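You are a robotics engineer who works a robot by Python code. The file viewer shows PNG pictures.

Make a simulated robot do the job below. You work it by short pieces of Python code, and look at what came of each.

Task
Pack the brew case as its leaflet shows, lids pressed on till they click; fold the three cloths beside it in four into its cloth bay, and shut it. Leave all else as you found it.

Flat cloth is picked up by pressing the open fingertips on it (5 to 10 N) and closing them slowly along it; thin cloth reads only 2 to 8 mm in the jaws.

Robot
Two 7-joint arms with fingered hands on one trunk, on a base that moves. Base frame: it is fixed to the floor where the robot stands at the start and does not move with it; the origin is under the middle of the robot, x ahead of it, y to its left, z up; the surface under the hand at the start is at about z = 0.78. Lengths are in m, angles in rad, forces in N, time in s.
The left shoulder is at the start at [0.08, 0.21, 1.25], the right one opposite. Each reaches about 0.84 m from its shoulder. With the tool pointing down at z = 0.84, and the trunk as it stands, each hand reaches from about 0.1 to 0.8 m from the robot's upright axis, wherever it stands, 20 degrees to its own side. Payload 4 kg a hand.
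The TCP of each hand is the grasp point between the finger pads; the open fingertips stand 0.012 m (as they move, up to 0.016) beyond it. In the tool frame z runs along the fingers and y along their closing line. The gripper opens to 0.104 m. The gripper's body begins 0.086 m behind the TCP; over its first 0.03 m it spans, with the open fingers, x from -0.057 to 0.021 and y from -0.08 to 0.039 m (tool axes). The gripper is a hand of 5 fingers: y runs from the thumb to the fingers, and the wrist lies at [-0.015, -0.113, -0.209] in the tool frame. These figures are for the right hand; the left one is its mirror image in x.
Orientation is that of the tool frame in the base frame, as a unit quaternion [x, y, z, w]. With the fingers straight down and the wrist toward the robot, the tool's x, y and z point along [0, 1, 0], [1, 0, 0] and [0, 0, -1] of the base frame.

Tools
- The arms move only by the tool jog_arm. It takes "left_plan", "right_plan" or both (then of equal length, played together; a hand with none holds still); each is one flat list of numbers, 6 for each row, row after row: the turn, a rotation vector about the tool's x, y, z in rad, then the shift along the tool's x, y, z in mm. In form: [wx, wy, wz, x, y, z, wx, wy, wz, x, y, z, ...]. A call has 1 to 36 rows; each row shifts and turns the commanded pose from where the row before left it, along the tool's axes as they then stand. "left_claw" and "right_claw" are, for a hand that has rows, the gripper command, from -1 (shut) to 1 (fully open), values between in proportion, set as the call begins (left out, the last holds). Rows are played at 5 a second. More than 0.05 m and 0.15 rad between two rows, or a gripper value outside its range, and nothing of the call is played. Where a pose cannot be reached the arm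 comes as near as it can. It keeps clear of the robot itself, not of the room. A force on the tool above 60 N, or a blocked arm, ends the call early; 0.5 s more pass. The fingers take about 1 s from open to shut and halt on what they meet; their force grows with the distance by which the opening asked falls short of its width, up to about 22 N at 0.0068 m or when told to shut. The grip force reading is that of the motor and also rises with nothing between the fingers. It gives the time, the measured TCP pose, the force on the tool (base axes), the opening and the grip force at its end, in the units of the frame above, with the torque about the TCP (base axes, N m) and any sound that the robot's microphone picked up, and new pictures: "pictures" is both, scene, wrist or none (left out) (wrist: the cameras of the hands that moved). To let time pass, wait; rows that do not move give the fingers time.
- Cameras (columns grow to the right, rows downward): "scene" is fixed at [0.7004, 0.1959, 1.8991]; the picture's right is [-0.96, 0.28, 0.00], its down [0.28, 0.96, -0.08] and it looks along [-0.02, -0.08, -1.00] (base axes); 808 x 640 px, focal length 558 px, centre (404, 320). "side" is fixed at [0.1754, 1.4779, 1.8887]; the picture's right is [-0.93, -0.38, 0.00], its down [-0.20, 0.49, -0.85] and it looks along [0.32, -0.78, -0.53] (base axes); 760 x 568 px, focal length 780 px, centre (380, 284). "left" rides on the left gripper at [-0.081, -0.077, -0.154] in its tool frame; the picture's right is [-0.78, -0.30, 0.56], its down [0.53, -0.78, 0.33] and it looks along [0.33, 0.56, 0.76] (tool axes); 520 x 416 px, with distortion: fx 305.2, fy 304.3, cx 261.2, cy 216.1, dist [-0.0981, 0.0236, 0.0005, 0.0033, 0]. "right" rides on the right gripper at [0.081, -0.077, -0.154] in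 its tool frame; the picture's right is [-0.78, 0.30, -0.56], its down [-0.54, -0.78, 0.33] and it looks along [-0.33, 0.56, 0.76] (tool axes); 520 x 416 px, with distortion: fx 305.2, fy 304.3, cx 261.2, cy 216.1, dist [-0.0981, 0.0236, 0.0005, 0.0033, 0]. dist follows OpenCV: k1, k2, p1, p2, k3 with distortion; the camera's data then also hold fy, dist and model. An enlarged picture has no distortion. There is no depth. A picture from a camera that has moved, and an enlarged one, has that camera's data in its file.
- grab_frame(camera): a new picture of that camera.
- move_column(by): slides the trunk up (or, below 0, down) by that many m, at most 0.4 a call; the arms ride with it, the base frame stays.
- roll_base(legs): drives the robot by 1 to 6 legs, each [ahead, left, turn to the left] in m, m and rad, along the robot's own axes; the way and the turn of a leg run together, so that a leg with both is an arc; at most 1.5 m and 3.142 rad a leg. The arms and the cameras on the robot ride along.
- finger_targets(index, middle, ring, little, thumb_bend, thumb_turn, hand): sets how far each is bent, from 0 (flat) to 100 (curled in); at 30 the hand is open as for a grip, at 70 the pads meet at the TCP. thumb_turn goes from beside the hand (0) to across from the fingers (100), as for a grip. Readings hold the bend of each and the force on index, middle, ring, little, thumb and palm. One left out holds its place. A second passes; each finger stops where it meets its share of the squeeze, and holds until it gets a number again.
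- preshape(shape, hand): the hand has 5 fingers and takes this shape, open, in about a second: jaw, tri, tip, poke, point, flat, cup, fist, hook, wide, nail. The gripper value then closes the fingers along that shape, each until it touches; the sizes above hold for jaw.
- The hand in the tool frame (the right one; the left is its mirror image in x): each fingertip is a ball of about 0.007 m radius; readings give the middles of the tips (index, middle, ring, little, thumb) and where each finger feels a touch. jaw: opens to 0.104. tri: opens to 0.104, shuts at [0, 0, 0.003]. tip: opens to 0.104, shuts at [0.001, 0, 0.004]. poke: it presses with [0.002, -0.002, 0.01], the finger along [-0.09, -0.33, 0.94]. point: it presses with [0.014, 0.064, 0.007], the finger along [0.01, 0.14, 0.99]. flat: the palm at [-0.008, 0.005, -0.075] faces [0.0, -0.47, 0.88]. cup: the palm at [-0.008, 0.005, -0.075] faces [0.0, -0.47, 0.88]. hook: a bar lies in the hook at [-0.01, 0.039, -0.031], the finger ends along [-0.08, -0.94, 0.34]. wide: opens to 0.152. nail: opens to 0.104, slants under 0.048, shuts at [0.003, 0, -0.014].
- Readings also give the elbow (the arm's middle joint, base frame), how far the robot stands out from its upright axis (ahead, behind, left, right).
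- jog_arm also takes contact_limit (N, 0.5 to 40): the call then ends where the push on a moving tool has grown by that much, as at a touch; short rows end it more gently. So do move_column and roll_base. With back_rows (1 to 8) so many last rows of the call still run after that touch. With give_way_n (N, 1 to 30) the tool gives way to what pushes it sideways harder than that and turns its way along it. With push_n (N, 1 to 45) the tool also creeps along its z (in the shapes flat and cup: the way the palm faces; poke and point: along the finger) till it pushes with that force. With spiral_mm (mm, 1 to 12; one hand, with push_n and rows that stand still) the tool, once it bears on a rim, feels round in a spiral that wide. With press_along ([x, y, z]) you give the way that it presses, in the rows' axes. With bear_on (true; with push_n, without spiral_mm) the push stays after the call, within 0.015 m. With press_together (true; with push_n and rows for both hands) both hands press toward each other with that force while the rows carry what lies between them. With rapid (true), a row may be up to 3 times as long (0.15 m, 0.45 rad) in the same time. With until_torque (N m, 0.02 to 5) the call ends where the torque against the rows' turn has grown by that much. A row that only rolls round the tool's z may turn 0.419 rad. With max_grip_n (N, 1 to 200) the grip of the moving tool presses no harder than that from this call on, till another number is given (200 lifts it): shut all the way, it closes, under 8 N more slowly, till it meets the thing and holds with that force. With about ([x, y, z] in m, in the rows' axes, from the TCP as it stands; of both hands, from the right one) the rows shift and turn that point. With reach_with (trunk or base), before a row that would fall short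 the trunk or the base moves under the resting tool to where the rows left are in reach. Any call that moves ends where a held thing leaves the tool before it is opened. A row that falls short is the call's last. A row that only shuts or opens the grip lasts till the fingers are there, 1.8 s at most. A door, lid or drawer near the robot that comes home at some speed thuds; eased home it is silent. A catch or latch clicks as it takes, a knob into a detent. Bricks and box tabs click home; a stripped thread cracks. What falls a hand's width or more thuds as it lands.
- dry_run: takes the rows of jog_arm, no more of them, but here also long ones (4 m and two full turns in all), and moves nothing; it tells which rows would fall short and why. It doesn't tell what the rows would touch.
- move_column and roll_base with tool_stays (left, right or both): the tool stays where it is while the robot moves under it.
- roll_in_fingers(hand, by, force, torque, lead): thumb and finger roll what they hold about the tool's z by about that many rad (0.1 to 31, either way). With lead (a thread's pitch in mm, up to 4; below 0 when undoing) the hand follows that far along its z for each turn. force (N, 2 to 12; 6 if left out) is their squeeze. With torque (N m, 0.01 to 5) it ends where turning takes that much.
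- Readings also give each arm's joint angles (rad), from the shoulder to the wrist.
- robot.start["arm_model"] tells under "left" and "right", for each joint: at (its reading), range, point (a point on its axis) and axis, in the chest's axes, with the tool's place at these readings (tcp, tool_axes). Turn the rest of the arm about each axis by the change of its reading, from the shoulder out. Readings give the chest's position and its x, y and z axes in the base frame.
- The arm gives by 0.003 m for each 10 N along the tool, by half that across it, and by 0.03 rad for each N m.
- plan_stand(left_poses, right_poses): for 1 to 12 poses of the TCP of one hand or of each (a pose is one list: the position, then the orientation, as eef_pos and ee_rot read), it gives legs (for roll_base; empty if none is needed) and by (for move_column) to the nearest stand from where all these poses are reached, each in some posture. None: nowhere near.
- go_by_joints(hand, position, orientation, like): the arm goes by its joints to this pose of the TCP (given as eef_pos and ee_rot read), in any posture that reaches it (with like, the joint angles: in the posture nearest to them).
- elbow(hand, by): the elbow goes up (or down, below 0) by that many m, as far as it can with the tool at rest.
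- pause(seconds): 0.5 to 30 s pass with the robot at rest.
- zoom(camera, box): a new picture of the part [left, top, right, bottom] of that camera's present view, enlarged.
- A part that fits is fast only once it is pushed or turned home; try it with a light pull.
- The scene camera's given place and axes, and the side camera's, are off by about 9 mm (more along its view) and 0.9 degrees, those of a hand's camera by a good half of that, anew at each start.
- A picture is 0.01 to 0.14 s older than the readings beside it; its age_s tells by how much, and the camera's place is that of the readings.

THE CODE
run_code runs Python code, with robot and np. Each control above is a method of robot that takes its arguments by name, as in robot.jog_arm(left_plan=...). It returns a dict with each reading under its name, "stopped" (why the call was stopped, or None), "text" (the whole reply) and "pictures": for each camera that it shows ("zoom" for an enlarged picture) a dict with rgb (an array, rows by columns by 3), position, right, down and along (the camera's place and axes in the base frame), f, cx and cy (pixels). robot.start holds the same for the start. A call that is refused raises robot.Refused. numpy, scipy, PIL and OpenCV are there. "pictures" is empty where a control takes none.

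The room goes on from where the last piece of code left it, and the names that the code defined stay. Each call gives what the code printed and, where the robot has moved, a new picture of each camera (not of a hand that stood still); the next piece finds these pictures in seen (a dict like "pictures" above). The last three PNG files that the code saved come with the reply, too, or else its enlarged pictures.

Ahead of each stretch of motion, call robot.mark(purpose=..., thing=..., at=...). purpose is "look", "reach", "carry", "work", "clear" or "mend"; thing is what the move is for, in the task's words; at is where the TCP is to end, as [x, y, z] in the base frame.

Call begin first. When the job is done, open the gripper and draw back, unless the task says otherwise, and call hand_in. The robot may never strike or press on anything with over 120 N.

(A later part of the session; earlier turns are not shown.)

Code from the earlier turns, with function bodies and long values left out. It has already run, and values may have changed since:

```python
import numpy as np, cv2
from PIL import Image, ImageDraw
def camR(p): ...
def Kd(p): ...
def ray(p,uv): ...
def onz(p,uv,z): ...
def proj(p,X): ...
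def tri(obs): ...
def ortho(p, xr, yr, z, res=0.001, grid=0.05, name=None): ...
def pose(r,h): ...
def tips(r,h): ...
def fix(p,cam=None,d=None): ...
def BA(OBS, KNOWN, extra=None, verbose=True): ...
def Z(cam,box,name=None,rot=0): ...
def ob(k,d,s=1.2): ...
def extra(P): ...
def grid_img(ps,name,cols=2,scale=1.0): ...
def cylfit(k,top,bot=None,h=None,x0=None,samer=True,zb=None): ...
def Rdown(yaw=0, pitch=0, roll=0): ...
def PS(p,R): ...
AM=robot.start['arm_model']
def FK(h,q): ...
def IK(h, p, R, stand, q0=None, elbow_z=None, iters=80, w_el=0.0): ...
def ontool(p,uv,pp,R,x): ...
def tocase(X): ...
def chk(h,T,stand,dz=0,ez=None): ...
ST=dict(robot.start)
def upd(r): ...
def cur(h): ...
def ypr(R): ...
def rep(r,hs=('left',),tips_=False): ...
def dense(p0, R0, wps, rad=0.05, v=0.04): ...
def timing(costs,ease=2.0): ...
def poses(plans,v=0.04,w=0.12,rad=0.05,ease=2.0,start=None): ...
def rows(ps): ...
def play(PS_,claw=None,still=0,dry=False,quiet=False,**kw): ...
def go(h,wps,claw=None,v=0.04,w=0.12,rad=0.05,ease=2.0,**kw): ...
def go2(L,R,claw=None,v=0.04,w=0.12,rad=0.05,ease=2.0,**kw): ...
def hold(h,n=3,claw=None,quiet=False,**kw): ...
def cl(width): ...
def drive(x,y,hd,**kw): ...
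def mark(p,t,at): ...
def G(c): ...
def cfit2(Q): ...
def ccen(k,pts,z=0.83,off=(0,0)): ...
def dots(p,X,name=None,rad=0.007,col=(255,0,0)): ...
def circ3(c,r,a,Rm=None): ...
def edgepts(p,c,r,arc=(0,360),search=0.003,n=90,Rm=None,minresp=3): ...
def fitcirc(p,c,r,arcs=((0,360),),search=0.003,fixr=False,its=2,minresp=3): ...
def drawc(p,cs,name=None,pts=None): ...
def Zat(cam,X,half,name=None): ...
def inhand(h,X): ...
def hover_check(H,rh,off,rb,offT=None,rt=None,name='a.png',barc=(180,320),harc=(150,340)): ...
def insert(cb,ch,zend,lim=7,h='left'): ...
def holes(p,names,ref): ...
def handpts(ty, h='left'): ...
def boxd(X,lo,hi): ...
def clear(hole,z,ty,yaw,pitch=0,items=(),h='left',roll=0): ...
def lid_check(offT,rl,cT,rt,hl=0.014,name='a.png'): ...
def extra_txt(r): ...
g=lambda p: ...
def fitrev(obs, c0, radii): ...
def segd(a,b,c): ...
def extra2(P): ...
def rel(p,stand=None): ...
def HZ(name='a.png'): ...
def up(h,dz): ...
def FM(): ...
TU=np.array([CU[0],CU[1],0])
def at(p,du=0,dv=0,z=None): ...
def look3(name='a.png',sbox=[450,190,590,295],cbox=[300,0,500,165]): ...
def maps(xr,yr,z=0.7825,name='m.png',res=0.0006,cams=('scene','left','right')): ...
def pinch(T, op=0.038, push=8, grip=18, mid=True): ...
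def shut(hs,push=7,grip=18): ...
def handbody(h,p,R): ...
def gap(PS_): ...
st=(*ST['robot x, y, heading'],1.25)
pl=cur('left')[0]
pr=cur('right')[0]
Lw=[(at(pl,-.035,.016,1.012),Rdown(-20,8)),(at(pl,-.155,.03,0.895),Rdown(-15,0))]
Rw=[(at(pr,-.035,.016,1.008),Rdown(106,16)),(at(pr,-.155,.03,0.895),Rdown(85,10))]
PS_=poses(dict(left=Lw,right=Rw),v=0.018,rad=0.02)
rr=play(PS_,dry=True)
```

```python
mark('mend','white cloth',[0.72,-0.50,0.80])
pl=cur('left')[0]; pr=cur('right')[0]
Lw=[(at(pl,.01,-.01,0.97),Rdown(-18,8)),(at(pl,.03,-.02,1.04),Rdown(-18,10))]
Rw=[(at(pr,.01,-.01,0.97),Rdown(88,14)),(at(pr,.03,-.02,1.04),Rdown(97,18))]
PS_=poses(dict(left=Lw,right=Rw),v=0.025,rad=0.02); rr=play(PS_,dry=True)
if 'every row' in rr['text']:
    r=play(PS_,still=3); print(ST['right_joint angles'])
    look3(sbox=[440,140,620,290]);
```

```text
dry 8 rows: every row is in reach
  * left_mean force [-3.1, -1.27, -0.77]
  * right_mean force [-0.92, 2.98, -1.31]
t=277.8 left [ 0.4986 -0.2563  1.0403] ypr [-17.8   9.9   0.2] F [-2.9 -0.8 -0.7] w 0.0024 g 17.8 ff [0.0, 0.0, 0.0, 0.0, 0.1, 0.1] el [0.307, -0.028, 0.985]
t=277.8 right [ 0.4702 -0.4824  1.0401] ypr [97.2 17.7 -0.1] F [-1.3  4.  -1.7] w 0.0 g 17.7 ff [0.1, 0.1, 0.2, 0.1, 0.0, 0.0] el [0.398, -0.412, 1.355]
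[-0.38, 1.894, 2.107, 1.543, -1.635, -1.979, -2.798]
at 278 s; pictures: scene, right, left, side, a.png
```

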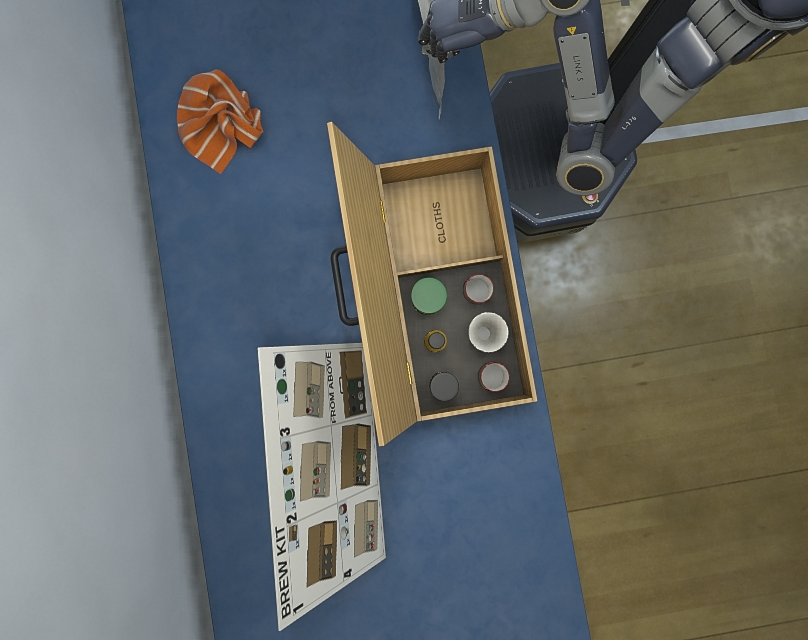

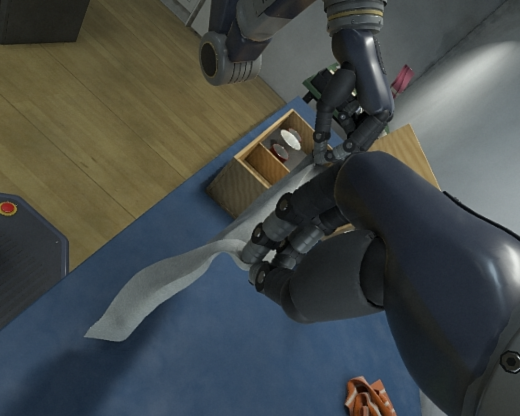

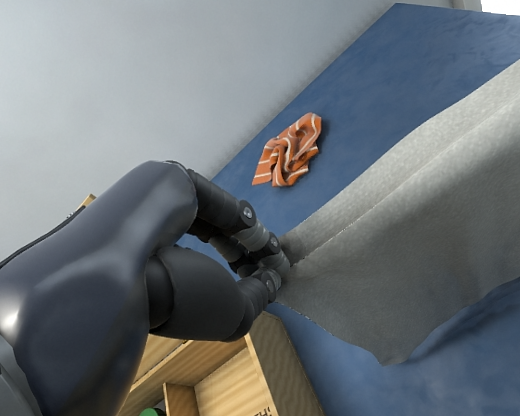

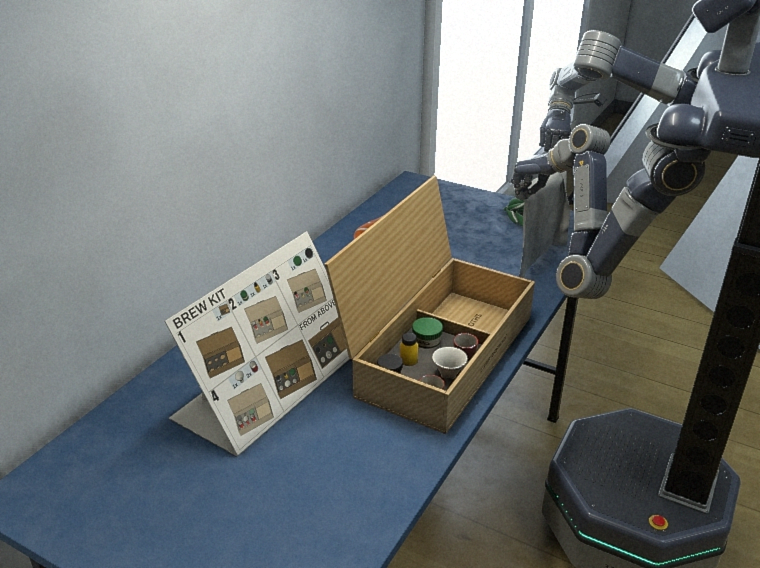

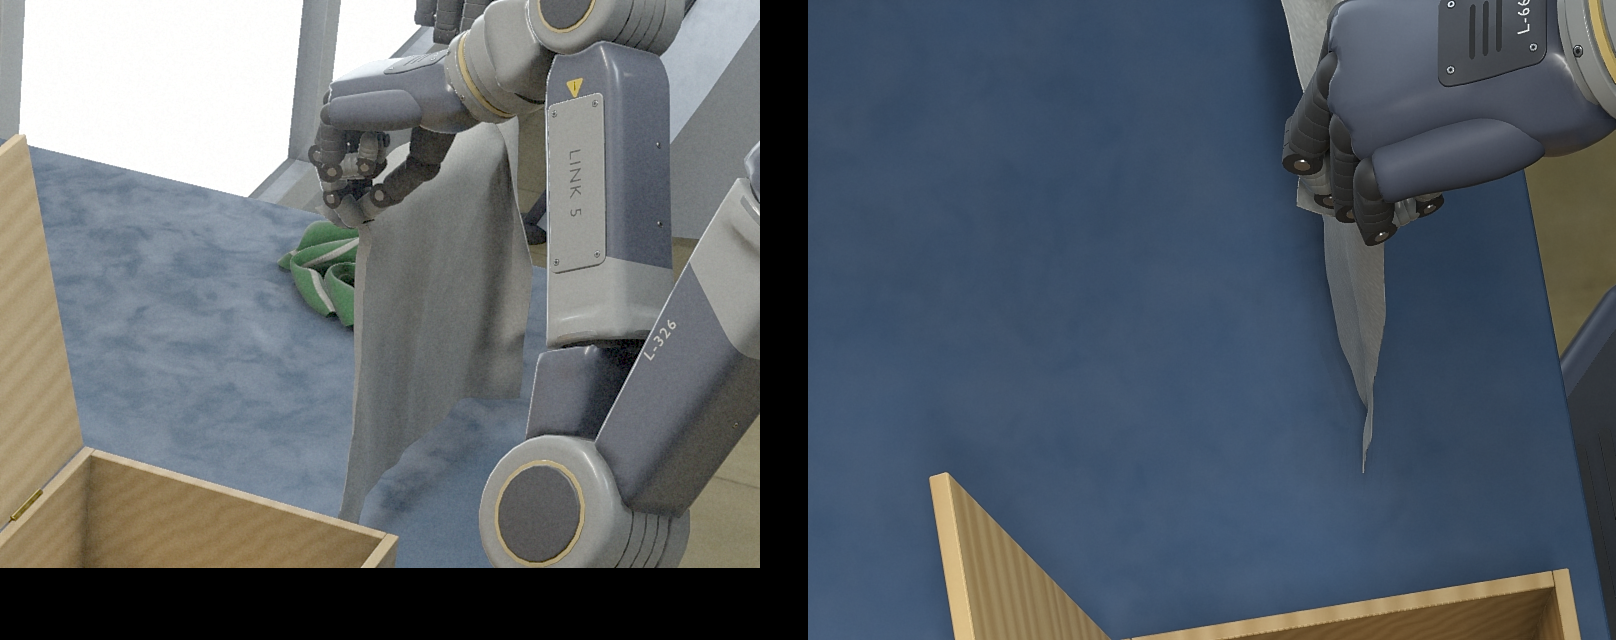

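```python
import inspect
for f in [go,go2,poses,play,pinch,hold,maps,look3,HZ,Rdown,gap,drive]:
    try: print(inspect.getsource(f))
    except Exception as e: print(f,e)
print(cur('left'),cur('right'))
```

```text
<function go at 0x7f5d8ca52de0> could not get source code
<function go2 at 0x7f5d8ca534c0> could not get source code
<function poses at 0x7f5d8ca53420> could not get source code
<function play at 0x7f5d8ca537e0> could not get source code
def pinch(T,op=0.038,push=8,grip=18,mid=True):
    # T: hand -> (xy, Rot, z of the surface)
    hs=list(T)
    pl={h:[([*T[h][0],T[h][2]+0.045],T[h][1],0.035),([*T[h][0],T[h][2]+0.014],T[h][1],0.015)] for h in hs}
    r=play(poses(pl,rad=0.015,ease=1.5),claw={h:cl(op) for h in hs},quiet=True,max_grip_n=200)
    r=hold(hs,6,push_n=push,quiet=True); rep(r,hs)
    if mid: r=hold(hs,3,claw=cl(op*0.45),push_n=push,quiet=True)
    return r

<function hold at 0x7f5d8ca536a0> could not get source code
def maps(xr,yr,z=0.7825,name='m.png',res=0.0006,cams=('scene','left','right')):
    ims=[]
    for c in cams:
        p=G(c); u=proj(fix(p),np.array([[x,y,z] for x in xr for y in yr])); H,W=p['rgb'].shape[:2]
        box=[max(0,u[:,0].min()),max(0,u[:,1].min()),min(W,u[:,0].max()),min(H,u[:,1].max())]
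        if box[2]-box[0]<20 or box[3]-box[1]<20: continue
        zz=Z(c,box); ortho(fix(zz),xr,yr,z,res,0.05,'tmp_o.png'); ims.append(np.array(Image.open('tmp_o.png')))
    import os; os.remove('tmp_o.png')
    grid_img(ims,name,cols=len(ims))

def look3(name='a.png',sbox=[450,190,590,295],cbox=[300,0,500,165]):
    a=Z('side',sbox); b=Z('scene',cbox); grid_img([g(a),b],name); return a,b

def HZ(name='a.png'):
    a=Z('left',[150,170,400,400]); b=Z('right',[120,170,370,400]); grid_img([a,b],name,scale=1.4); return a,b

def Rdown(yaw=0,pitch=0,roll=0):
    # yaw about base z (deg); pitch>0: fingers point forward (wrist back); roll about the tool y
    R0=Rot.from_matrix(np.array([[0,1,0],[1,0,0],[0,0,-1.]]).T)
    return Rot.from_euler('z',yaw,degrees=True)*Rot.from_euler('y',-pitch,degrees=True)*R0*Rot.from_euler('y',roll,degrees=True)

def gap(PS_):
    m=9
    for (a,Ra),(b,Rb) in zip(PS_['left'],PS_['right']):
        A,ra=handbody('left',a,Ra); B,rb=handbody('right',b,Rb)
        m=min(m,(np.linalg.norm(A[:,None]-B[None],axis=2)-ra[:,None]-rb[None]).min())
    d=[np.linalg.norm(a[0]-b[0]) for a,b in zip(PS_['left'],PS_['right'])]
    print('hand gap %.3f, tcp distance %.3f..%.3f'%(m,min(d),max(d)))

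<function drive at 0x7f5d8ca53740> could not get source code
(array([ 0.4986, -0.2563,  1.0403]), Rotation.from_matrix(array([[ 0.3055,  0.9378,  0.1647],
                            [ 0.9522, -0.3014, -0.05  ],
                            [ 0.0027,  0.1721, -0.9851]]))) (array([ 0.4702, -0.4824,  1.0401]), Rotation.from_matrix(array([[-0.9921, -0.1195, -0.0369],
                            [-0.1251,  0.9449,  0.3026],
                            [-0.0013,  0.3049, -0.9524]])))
at 278 s; pictures: none, as the robot has not moved
```

```python
import os
a=G('side');b=G('scene');c=G('left');d=G('right')
Image.fromarray(g(a) if not isinstance(g(a),dict) else g(a)['rgb']).save('s1.png')
grid_img([c,d],'s2.png')
Image.fromarray(b['rgb']).save('s3.png')
```

```text
at 280 s; pictures: s1.png, s2.png, s3.png
```

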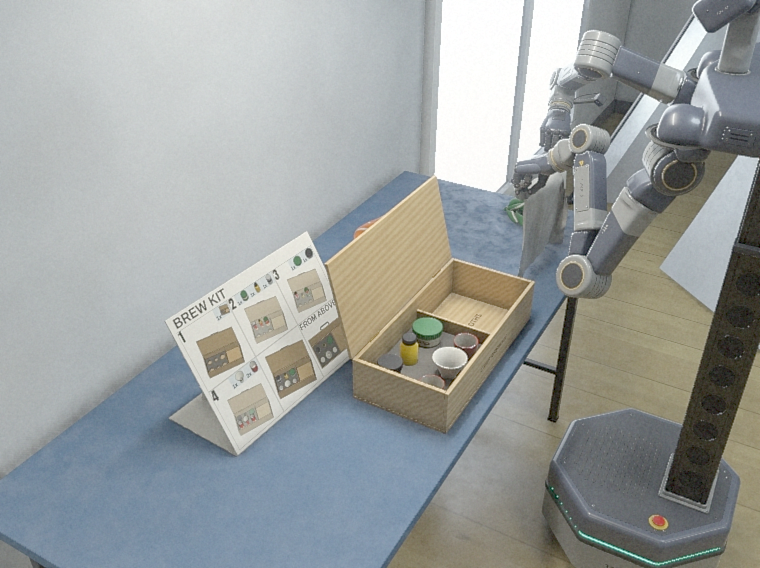

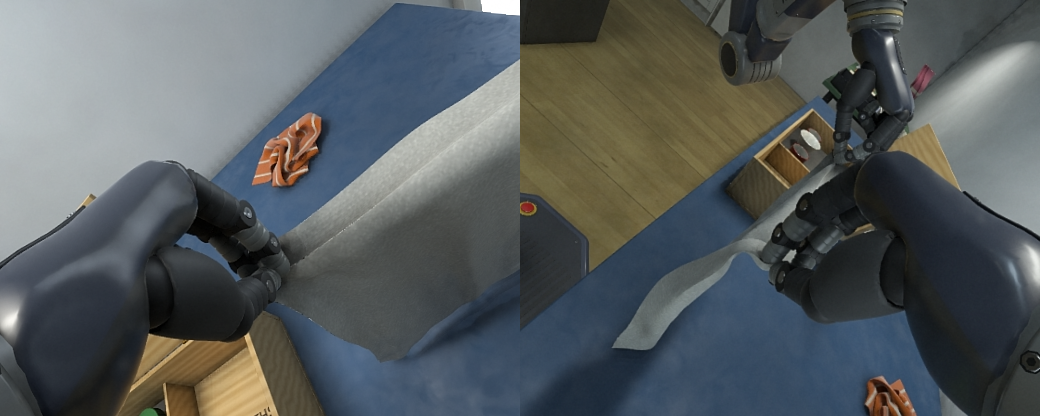

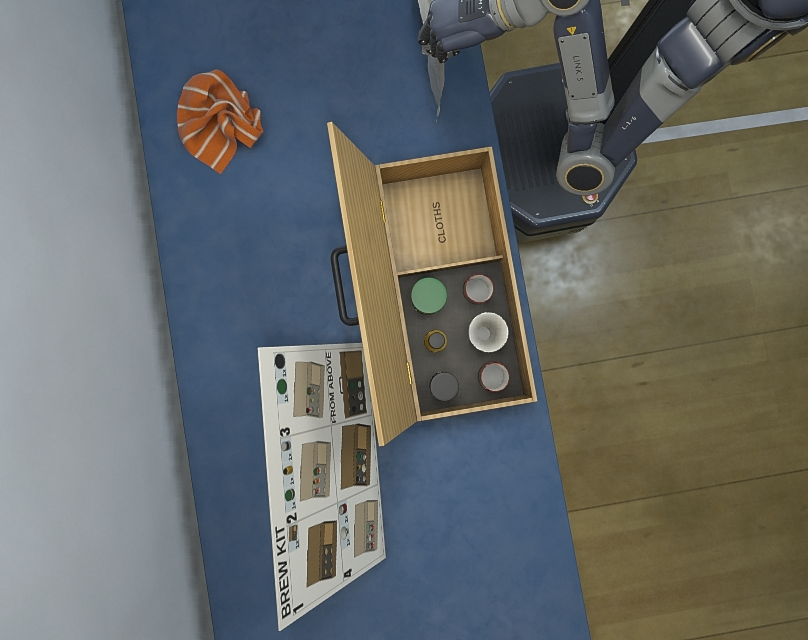

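```python
pL,RL=cur('left'); pR,RR=cur('right')
fw=np.array([TU[0],TU[1],0.]); print(fw)
def P(p,s,z): q=p+fw*s; q[2]=z; return q
for ye,pe in [(97,18),(85,10),(70,5),(55,0)]:
    prof=[(0.02,1.018),(0.14,0.90),(0.245,0.812),(0.268,0.800)]
    Lw=[(P(pL,s,z),Rdown(-18+8*s/0.268,10-10*s/0.268),0.025) for s,z in prof]
    Rw=[(P(pR,s,z),Rdown(97+(ye-97)*s/0.268,18+(pe-18)*s/0.268),0.025) for s,z in prof]
    PS=poses({'left':Lw,'right':Rw},rad=0.03); gap(PS); play(PS,dry=True)
```

```text
[ 0.9924 -0.1227  0.    ]
hand gap 0.146, tcp distance 0.228..0.228
dry 17 rows: right hand would fall short: row 11, 12, 13, 14, 15, 16, 17 (row 11: joint 4 at its end (1 is at the shoulder); short by 0.01 m and 0.0 rad; no clear posture reaches the last pose from here; it does with the base 0.2 m ahead and 0.0 to the left; with reach_with the robot looks for a place from which the rows are in reach)
hand gap 0.137, tcp distance 0.228..0.228
dry 17 rows: right hand would fall short: row 13, 14, 15, 16, 17 (row 13: joint 4 at its end (1 is at the shoulder); short by 0.024 m and 0.017 rad; no clear posture reaches the last pose from here; it does with the base 0.1 m ahead and 0.0 to the left and the trunk moved by -0.15; with reach_with the robot looks for a place from which the rows are in reach)
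hand gap 0.134, tcp distance 0.228..0.228
dry 17 rows: right hand would fall short: row 14, 15, 16, 17 (row 14: joint 4 at its end (1 is at the shoulder); short by 0.007 m and 0.0 rad; the last pose is in reach with the trunk moved by -0.15 m; with reach_with the robot looks for a place from which the rows are in reach)
hand gap 0.131, tcp distance 0.228..0.228
dry 17 rows: right hand would fall short: row 16, 17 (row 16: joint 4 at its end (1 is at the shoulder); short by 0.009 m and 0.017 rad; the last pose is in reach with the trunk moved by -0.05 m; with reach_with the robot looks for a place from which the rows are in reach)
at 280 s; pictures: scene, side
```

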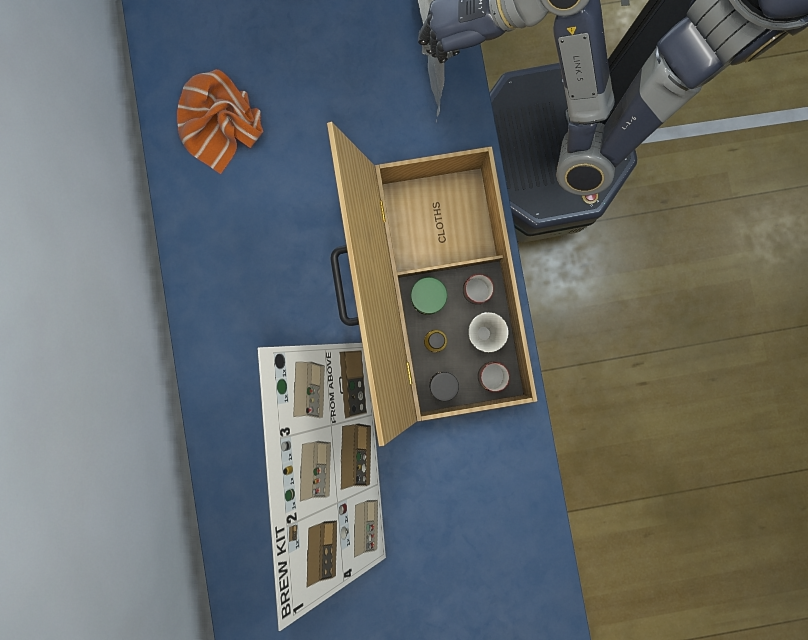

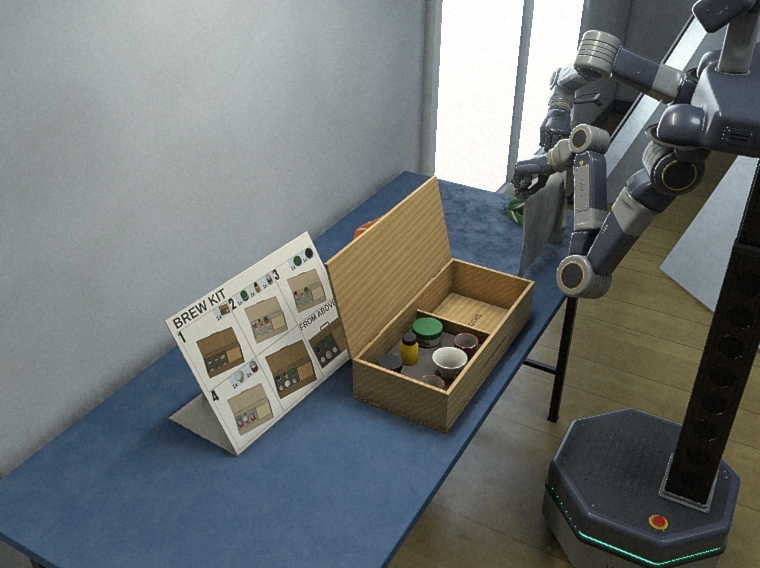

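```python
def Pq(p,s,z): q=p+fw*s; q[2]=z; return q
prof=[(-0.045,1.034),(-0.03,1.015),(0.09,0.90),(0.195,0.812),(0.220,0.799)]
fr=[0,0.05,0.45,0.9,1.0]
for ye,pe in [(70,12),(60,8),(55,4)]:
    Lw=[(Pq(pL,s,z),Rdown(-18+8*f,10-10*f),0.025) for (s,z),f in zip(prof,fr)]
    Rw=[(Pq(pR,s,z),Rdown(97+(ye-97)*f,18+(pe-18)*f),0.025) for (s,z),f in zip(prof,fr)]
    PS=poses({'left':Lw,'right':Rw},rad=0.02); gap(PS); r=play(PS,dry=True)
```

```text
hand gap 0.141, tcp distance 0.228..0.228
dry 18 rows: right hand would fall short: row 18 (row 18: joint 4 at its end (1 is at the shoulder); short by 0.005 m and 0.0 rad; the last pose is in reach with the trunk moved by -0.15 m; with reach_with the robot looks for a place from which the rows are in reach)
hand gap 0.138, tcp distance 0.228..0.228
dry 18 rows: every row is in reach
hand gap 0.135, tcp distance 0.228..0.228
dry 18 rows: every row is in reach
at 280 s; pictures: scene, side
```

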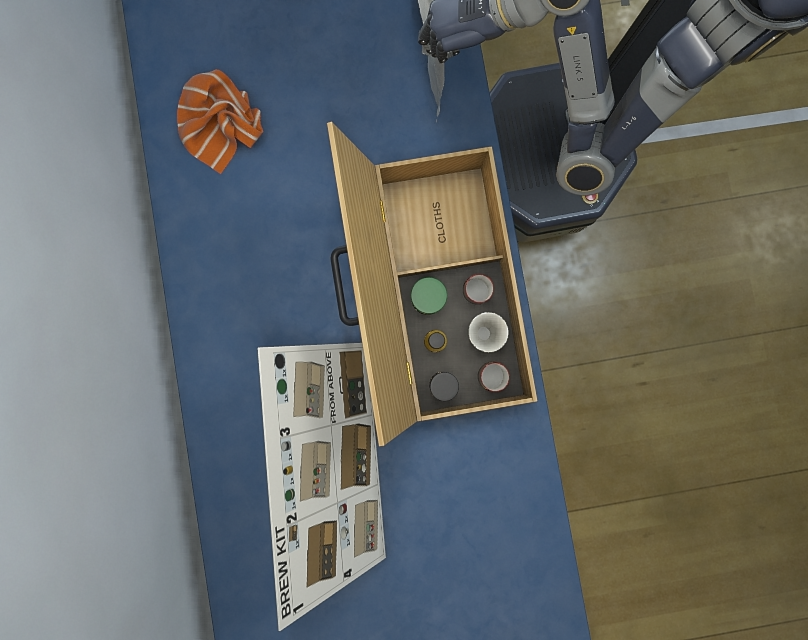

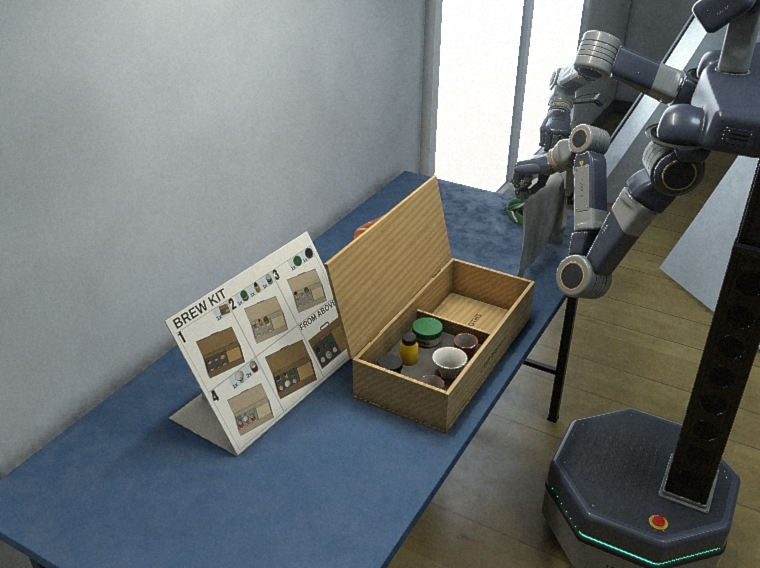

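```python
ye,pe=60,8
Lw=[(Pq(pL,s,z),Rdown(-18+8*f,10-10*f),0.025) for (s,z),f in zip(prof,fr)]
Rw=[(Pq(pR,s,z),Rdown(97+(ye-97)*f,18+(pe-18)*f),0.025) for (s,z),f in zip(prof,fr)]
PS=poses({'left':Lw,'right':Rw},rad=0.02)
mark('work','white cloth: lay it flat',Lw[-1][0])
r=play(PS); print(ST['right_joint angles'])
maps((0.38,0.82),(-0.62,-0.16),res=0.0009)
```

```text
t=283.6 left [ 0.7179 -0.2844  0.8001] ypr [-10.  -0.   0.] F [-2.2  1.7 -0.7] w 0.0024 g 17.6 ff [0.0, 0.1, 0.1, 0.0, 0.0, 0.0] el [0.372, -0.06, 1.023]
t=283.6 right [ 0.689  -0.5092  0.7984] ypr [59.9  8.1  0. ] F [-1.6  1.7 -1.5] w 0.0 g 18.1 ff [0.1, 0.0, 0.1, 0.1, 0.0, 0.0] el [0.416, -0.501, 1.154]
   off target left [ 1.  -1.1  1.1]
[-0.061, 1.208, 2.098, 0.447, -1.021, -1.178, -1.97]
at 284 s; pictures: scene, right, left, side, m.png
```

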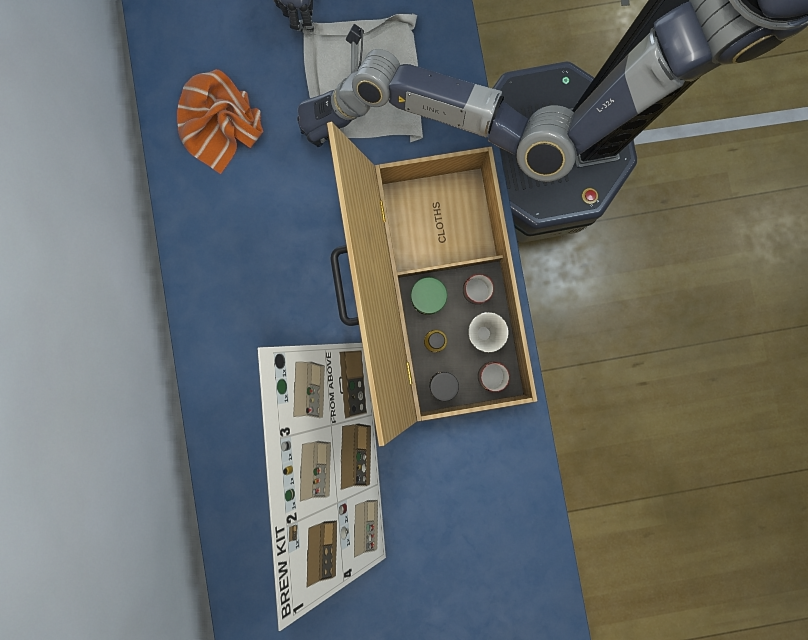

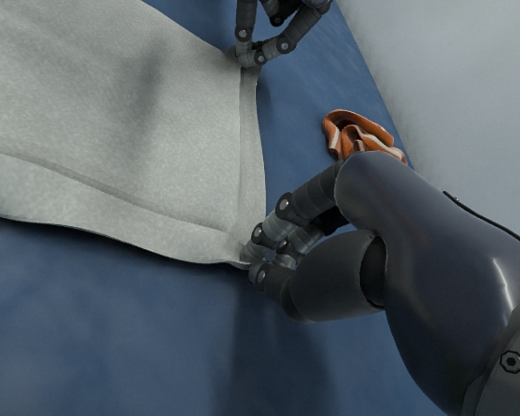

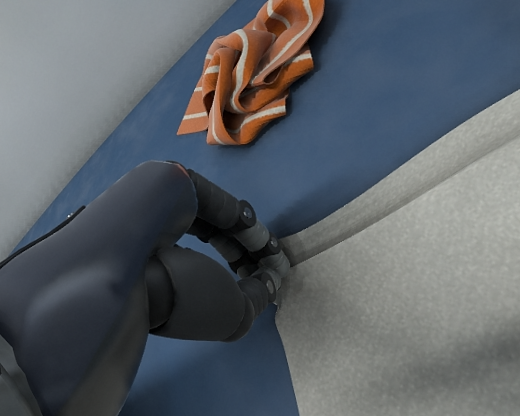

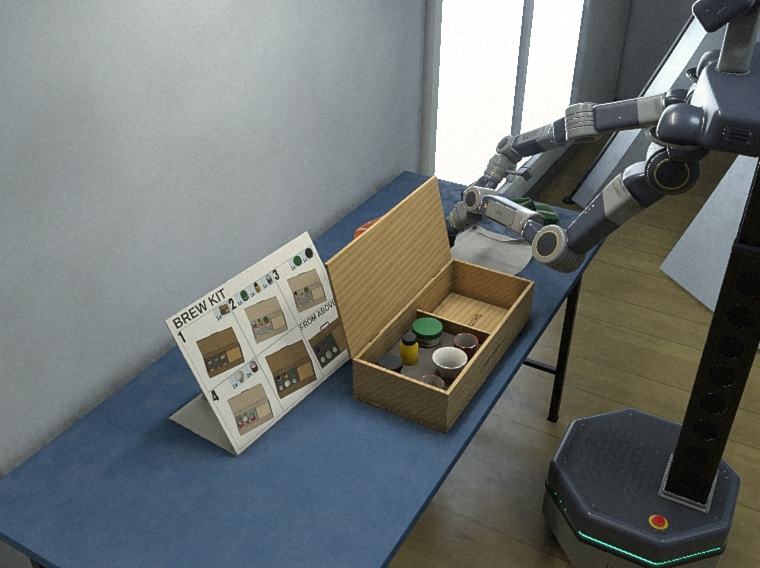

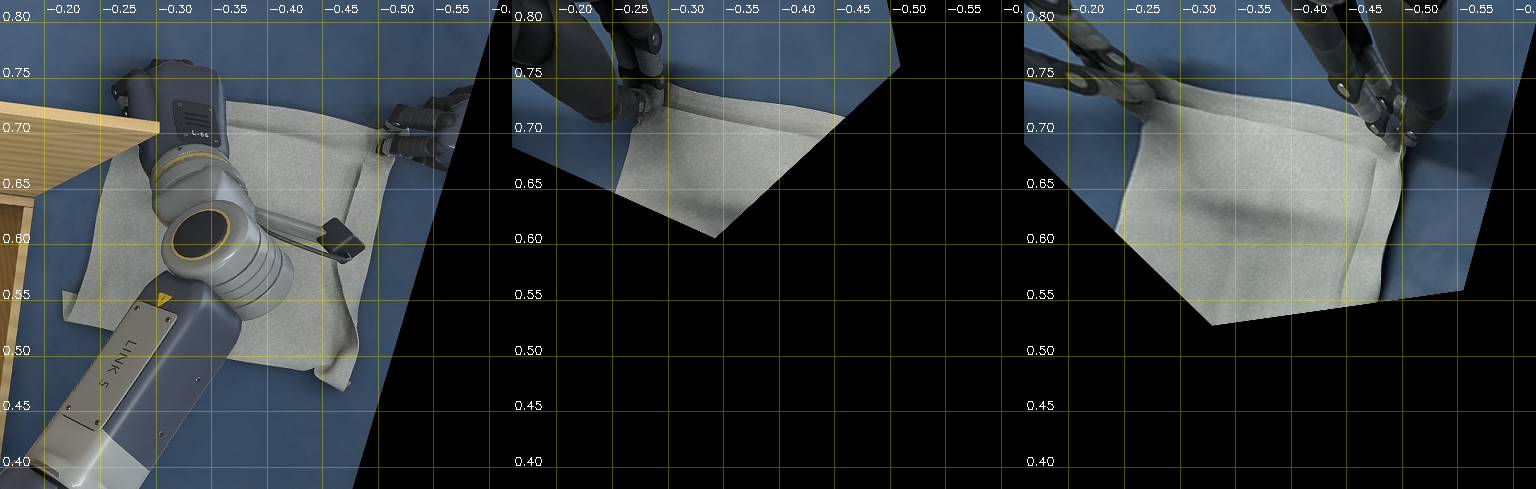

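```python
a,b=look3('a.png',sbox=[440,200,560,290],cbox=[290,0,450,150])
```

```text
at 284 s; pictures: a.png
```

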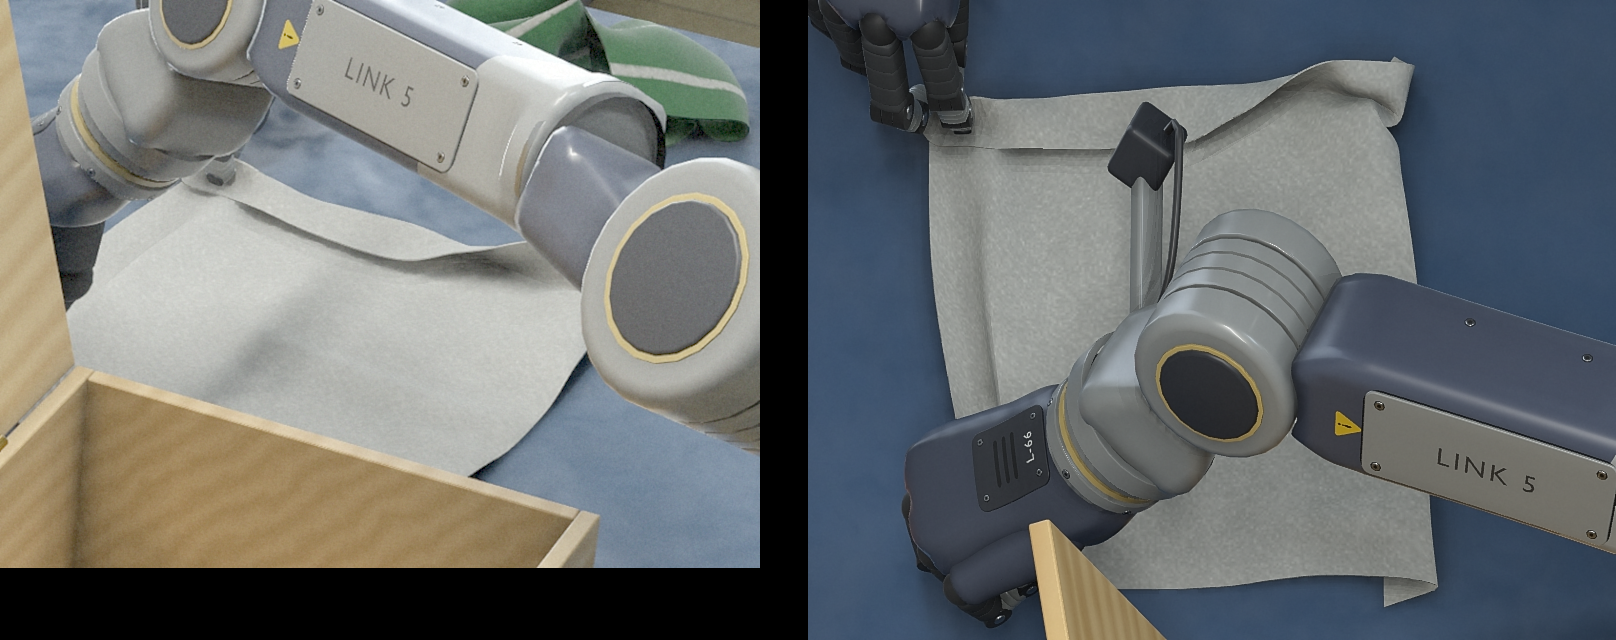

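```python
pR,RR=cur('right')
W=[(pR+[0,-0.004,0.03],RR,0.02),([0.675,-0.535,0.875],Rdown(5,0.4))]
r=go('right',W,dry=True)
PS=poses({'right':W}); PS['left']=[cur('left')]*len(PS['right']); gap(PS)
if 'every row' in r['text']:
    mark('mend','white cloth: free the twisted corner',W[-1][0])
    hold('right',2,claw=cl(0.035),max_grip_n=200,quiet=True)
    go('right',W); print(ST['right_joint angles'])
    maps((0.42,0.82),(-0.62,-0.18),res=0.0008,cams=('scene','right'))
```

```text
dry 12 rows: every row is in reach
hand gap 0.082, tcp distance 0.227..0.265
t=288.4 right [ 0.6746 -0.5345  0.8757] ypr [ 4.9 -0.   0. ] F [ 1.1 -0.7 -2.3] w 0.0361 g 0.1 ff [0.0, 0.1, 0.1, 0.0, 0.1, 0.0] el [0.397, -0.362, 1.246]
[-0.545, 1.511, 2.131, 1.255, -0.927, -0.735, -1.401]
at 288 s; pictures: scene, right, side, m.png
```

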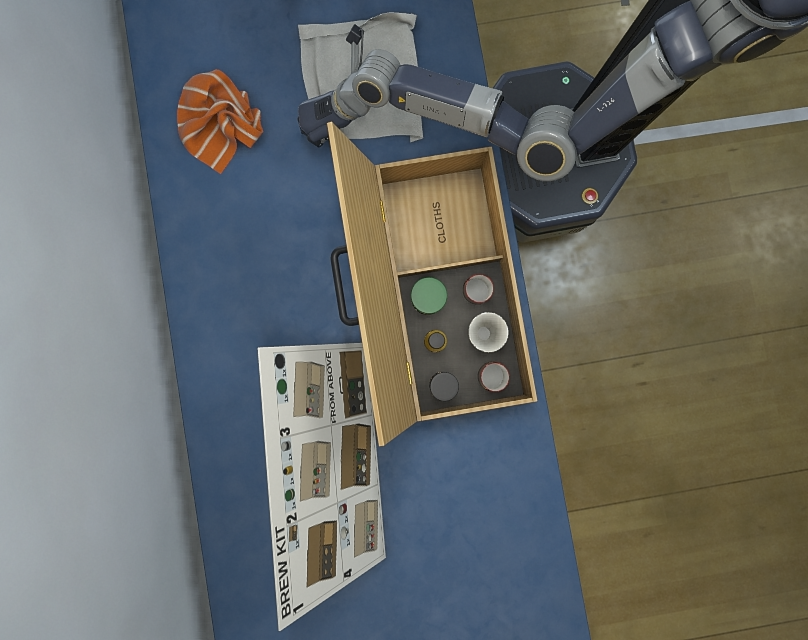

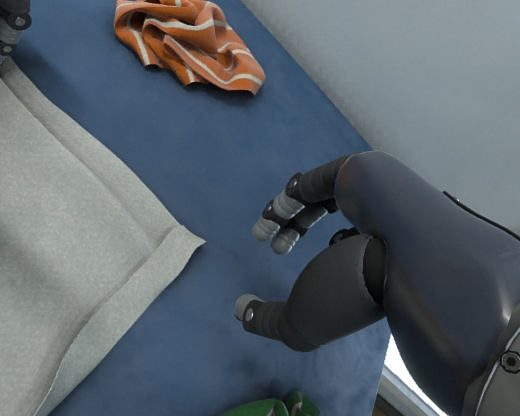

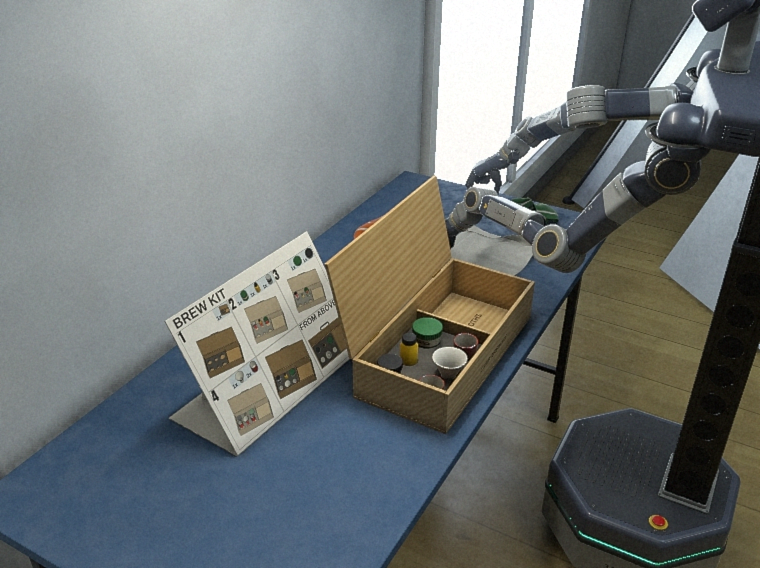

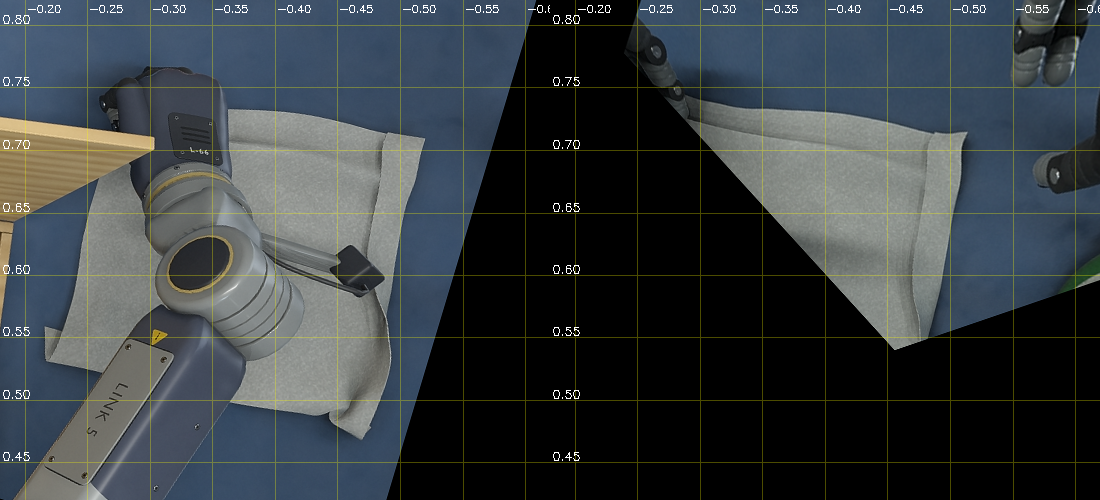

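```python
a=Z('right',[0,130,260,338]); b=Z('scene',[290,0,370,64]); grid_img([a,b],'a.png')
c=Z('right',[110,190,230,286]); d=Z('right',[0,30,120,126]); grid_img([c,d],'b.png',scale=1.4)
```

```text
at 288 s; pictures: a.png, b.png
```

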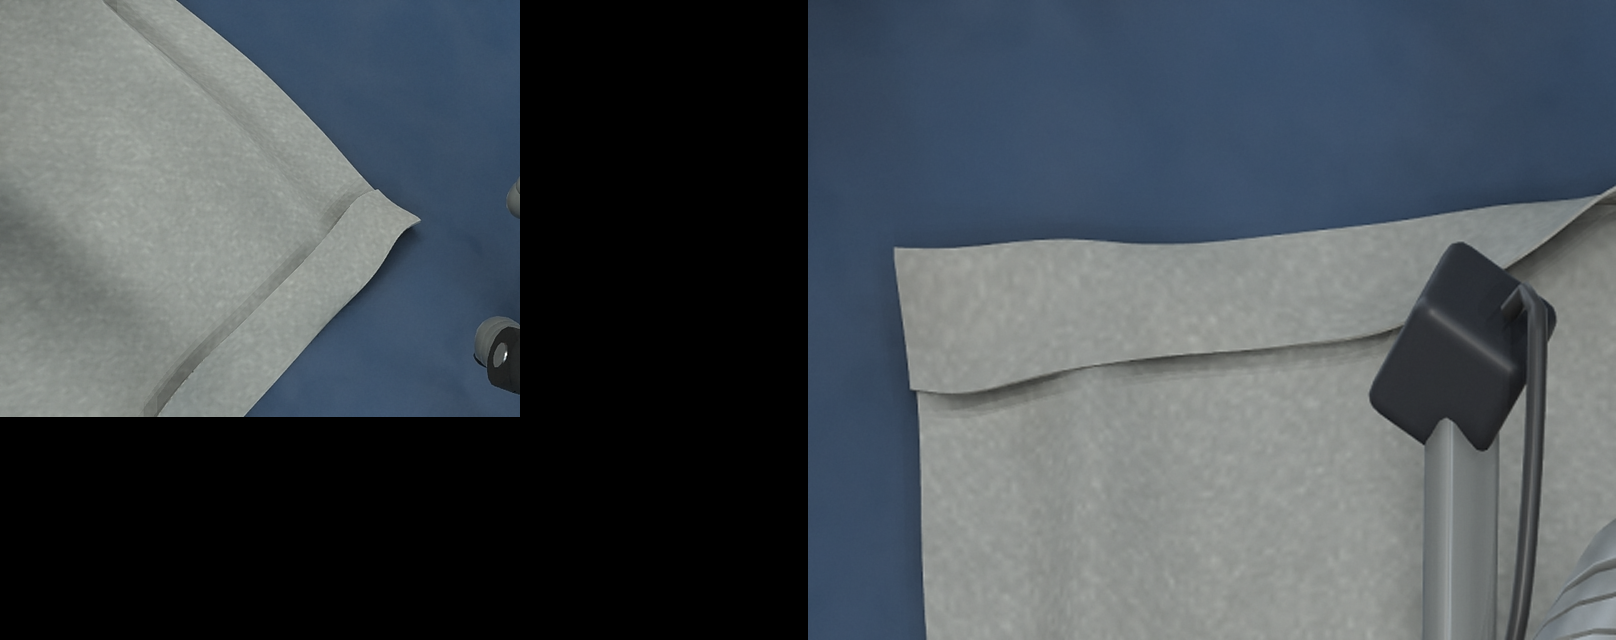

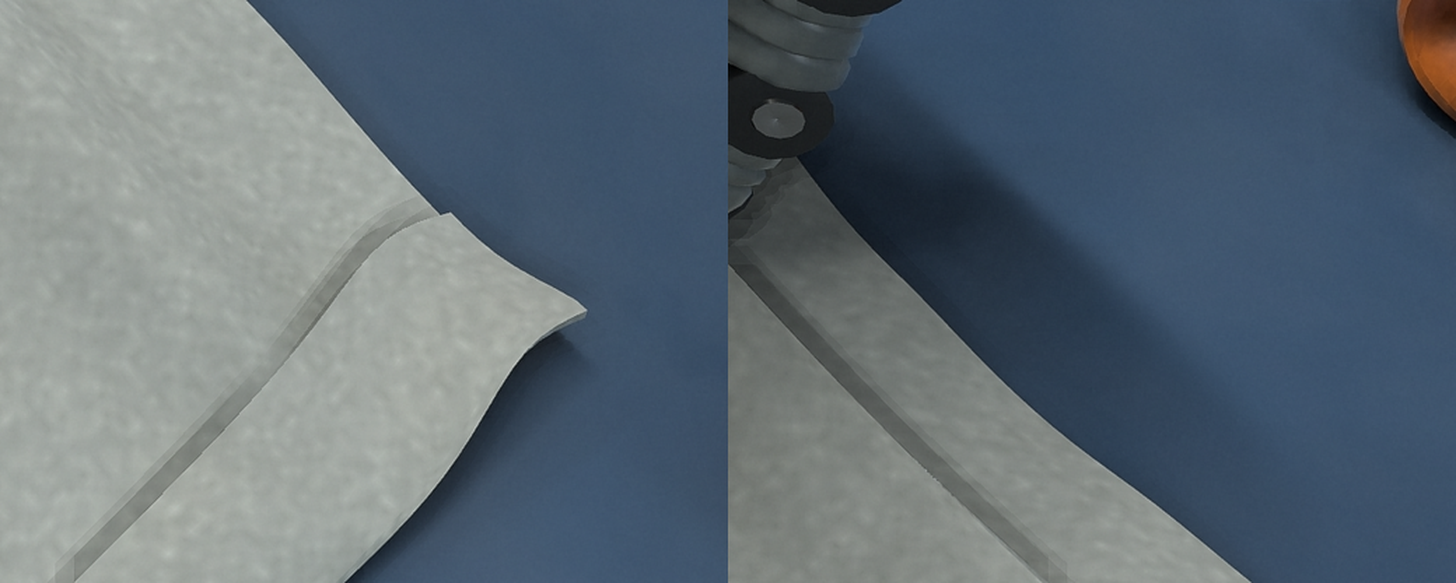

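```python
def selfmotion(h,sgn,n=60,step=0.06,q=None,pose=None):
    x,y,hd=ST['robot x, y, heading']; st=(x,y,hd,1.25); p,R=pose or cur(h)
    q=np.array(ST[h+'_joint angles'] if q is None else q,float); prev=None; out=[]
    rg=np.array(AM[h]['range'])
    for i in range(n):
        s=IK(h,p,R,st,q,iters=20); q=s['q']; out.append(s)
        t,Rt,pts,axs=FK(h,q); J=np.r_[np.cross(axs,t-pts).T,0.3*axs.T]; nv=np.linalg.svd(J)[2][-1]
        if prev is None: nv*=np.sign(nv[2])*sgn
        elif nv@prev<0: nv=-nv
        prev=nv; q=q+nv*step
        if (q<rg[:,0]).any() or (q>rg[:,1]).any(): break
    return out
for sg in (-1,1):
    o=selfmotion('right',sg,n=120)
    for s in o[::8]+[o[-1]]: print(sg,s['q'].round(2),s['el'].round(3),round(s['err'],4))
print(ST['right_elbow'],ST['left_elbow'])
s=IK('left',*cur('left'),(*ST['robot x, y, heading'],1.25),ST['left_joint angles']); print(s)
```

```text
-1 [-0.54  1.51  2.13  1.23 -0.95 -0.72 -1.37] [ 0.395 -0.367  1.243] 0.0
-1 [-0.63  1.31  1.84  1.23 -0.78 -0.89 -1.18] [ 0.373 -0.346  1.179] 0.0
-1 [-0.66  1.1   1.54  1.23 -0.59 -1.03 -0.97] [ 0.347 -0.352  1.113] 0.0
-1 [-0.61  0.9   1.22  1.23 -0.4  -1.12 -0.77] [ 0.323 -0.38   1.058] 0.0
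-1 [-0.49  0.74  0.88  1.23 -0.22 -1.18 -0.58] [ 0.303 -0.422  1.02 ] 0.0
-1 [-0.3   0.64  0.52  1.23 -0.06 -1.2  -0.41] [ 0.29  -0.466  1.   ] 0.0
-1 [-0.08  0.6   0.14  1.23  0.08 -1.2  -0.27] [ 0.282 -0.509  0.991] 0.0
-1 [ 0.15  0.6  -0.23  1.23  0.21 -1.18 -0.13] [ 0.277 -0.551  0.992] 0.0
-1 [ 0.37  0.66 -0.6   1.23  0.35 -1.14  0.02] [ 0.276 -0.595  1.003] 0.0
-1 [ 0.54  0.77 -0.96  1.23  0.51 -1.07  0.18] [ 0.28  -0.642  1.027] 0.0
-1 [ 0.65  0.94 -1.3   1.23  0.68 -0.97  0.36] [ 0.29  -0.686  1.07 ] 0.0
-1 [ 0.67  1.15 -1.61  1.23  0.86 -0.82  0.56] [ 0.309 -0.715  1.129] 0.0
-1 [ 0.63  1.36 -1.91  1.23  1.02 -0.65  0.75] [ 0.334 -0.72   1.195] 0.0
-1 [ 0.53  1.55 -2.21  1.23  1.17 -0.45  0.94] [ 0.36  -0.699  1.257] 0.0
-1 [ 0.38  1.7  -2.51  1.23  1.27 -0.26  1.14] [ 0.384 -0.657  1.306] 0.0
-1 [ 0.36  1.71 -2.55  1.23  1.28 -0.23  1.17] [ 0.386 -0.652  1.31 ] 0.0
1 [-0.54  1.51  2.13  1.23 -0.95 -0.72 -1.37] [ 0.395 -0.367  1.243] 0.0
1 [-0.4   1.67  2.44  1.23 -1.11 -0.54 -1.55] [ 0.41  -0.409  1.296] 0.0
1 [-0.34  1.71  2.55  1.23 -1.15 -0.48 -1.62] [ 0.413 -0.428  1.31 ] 0.0
[0.397, -0.362, 1.246] [0.372, -0.06, 1.024]
{'q': array([ 0.1595,  0.7567, -0.909 ,  0.9114,  0.2313, -0.8931,  0.5942]), 'err': np.float64(3.710443896080023e-08), 'rerr': np.float64(1.0614567058713425e-07), 'sh': array([ 0.175 , -0.0898,  1.2505]), 'el': array([ 0.3718, -0.0642,  1.0246]), 'wr': array([ 0.608 , -0.2495,  1.0083])}
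at 288 s; pictures: none, as the robot has not moved
```

```python
Rr=Rdown(0,0.4)
Wp=[([0.55,-0.452,0.84],Rdown(-7,0.4),0.035),([0.535,-0.449,0.800],Rdown(-7,0.4),0.015),([0.562,-0.486,0.799],None,0.012),([0.675,-0.512,0.799],Rr,0.015)]
Wf=[([0.675,-0.52,0.83],Rdown(4,0.4)),([0.50,-0.495,1.03],Rdown(4,10)),([0.39,-0.48,0.92],Rdown(4,10)),([0.51,-0.495,0.80],Rdown(4,0))]
r=go('right',Wp+Wf,dry=True)
PS=poses({'right':Wp}); PS['left']=[cur('left')]*len(PS['right']); gap(PS)
```

```text
dry 34 rows: every row is in reach
hand gap 0.029, tcp distance 0.232..0.265
at 288 s; pictures: scene, side
```

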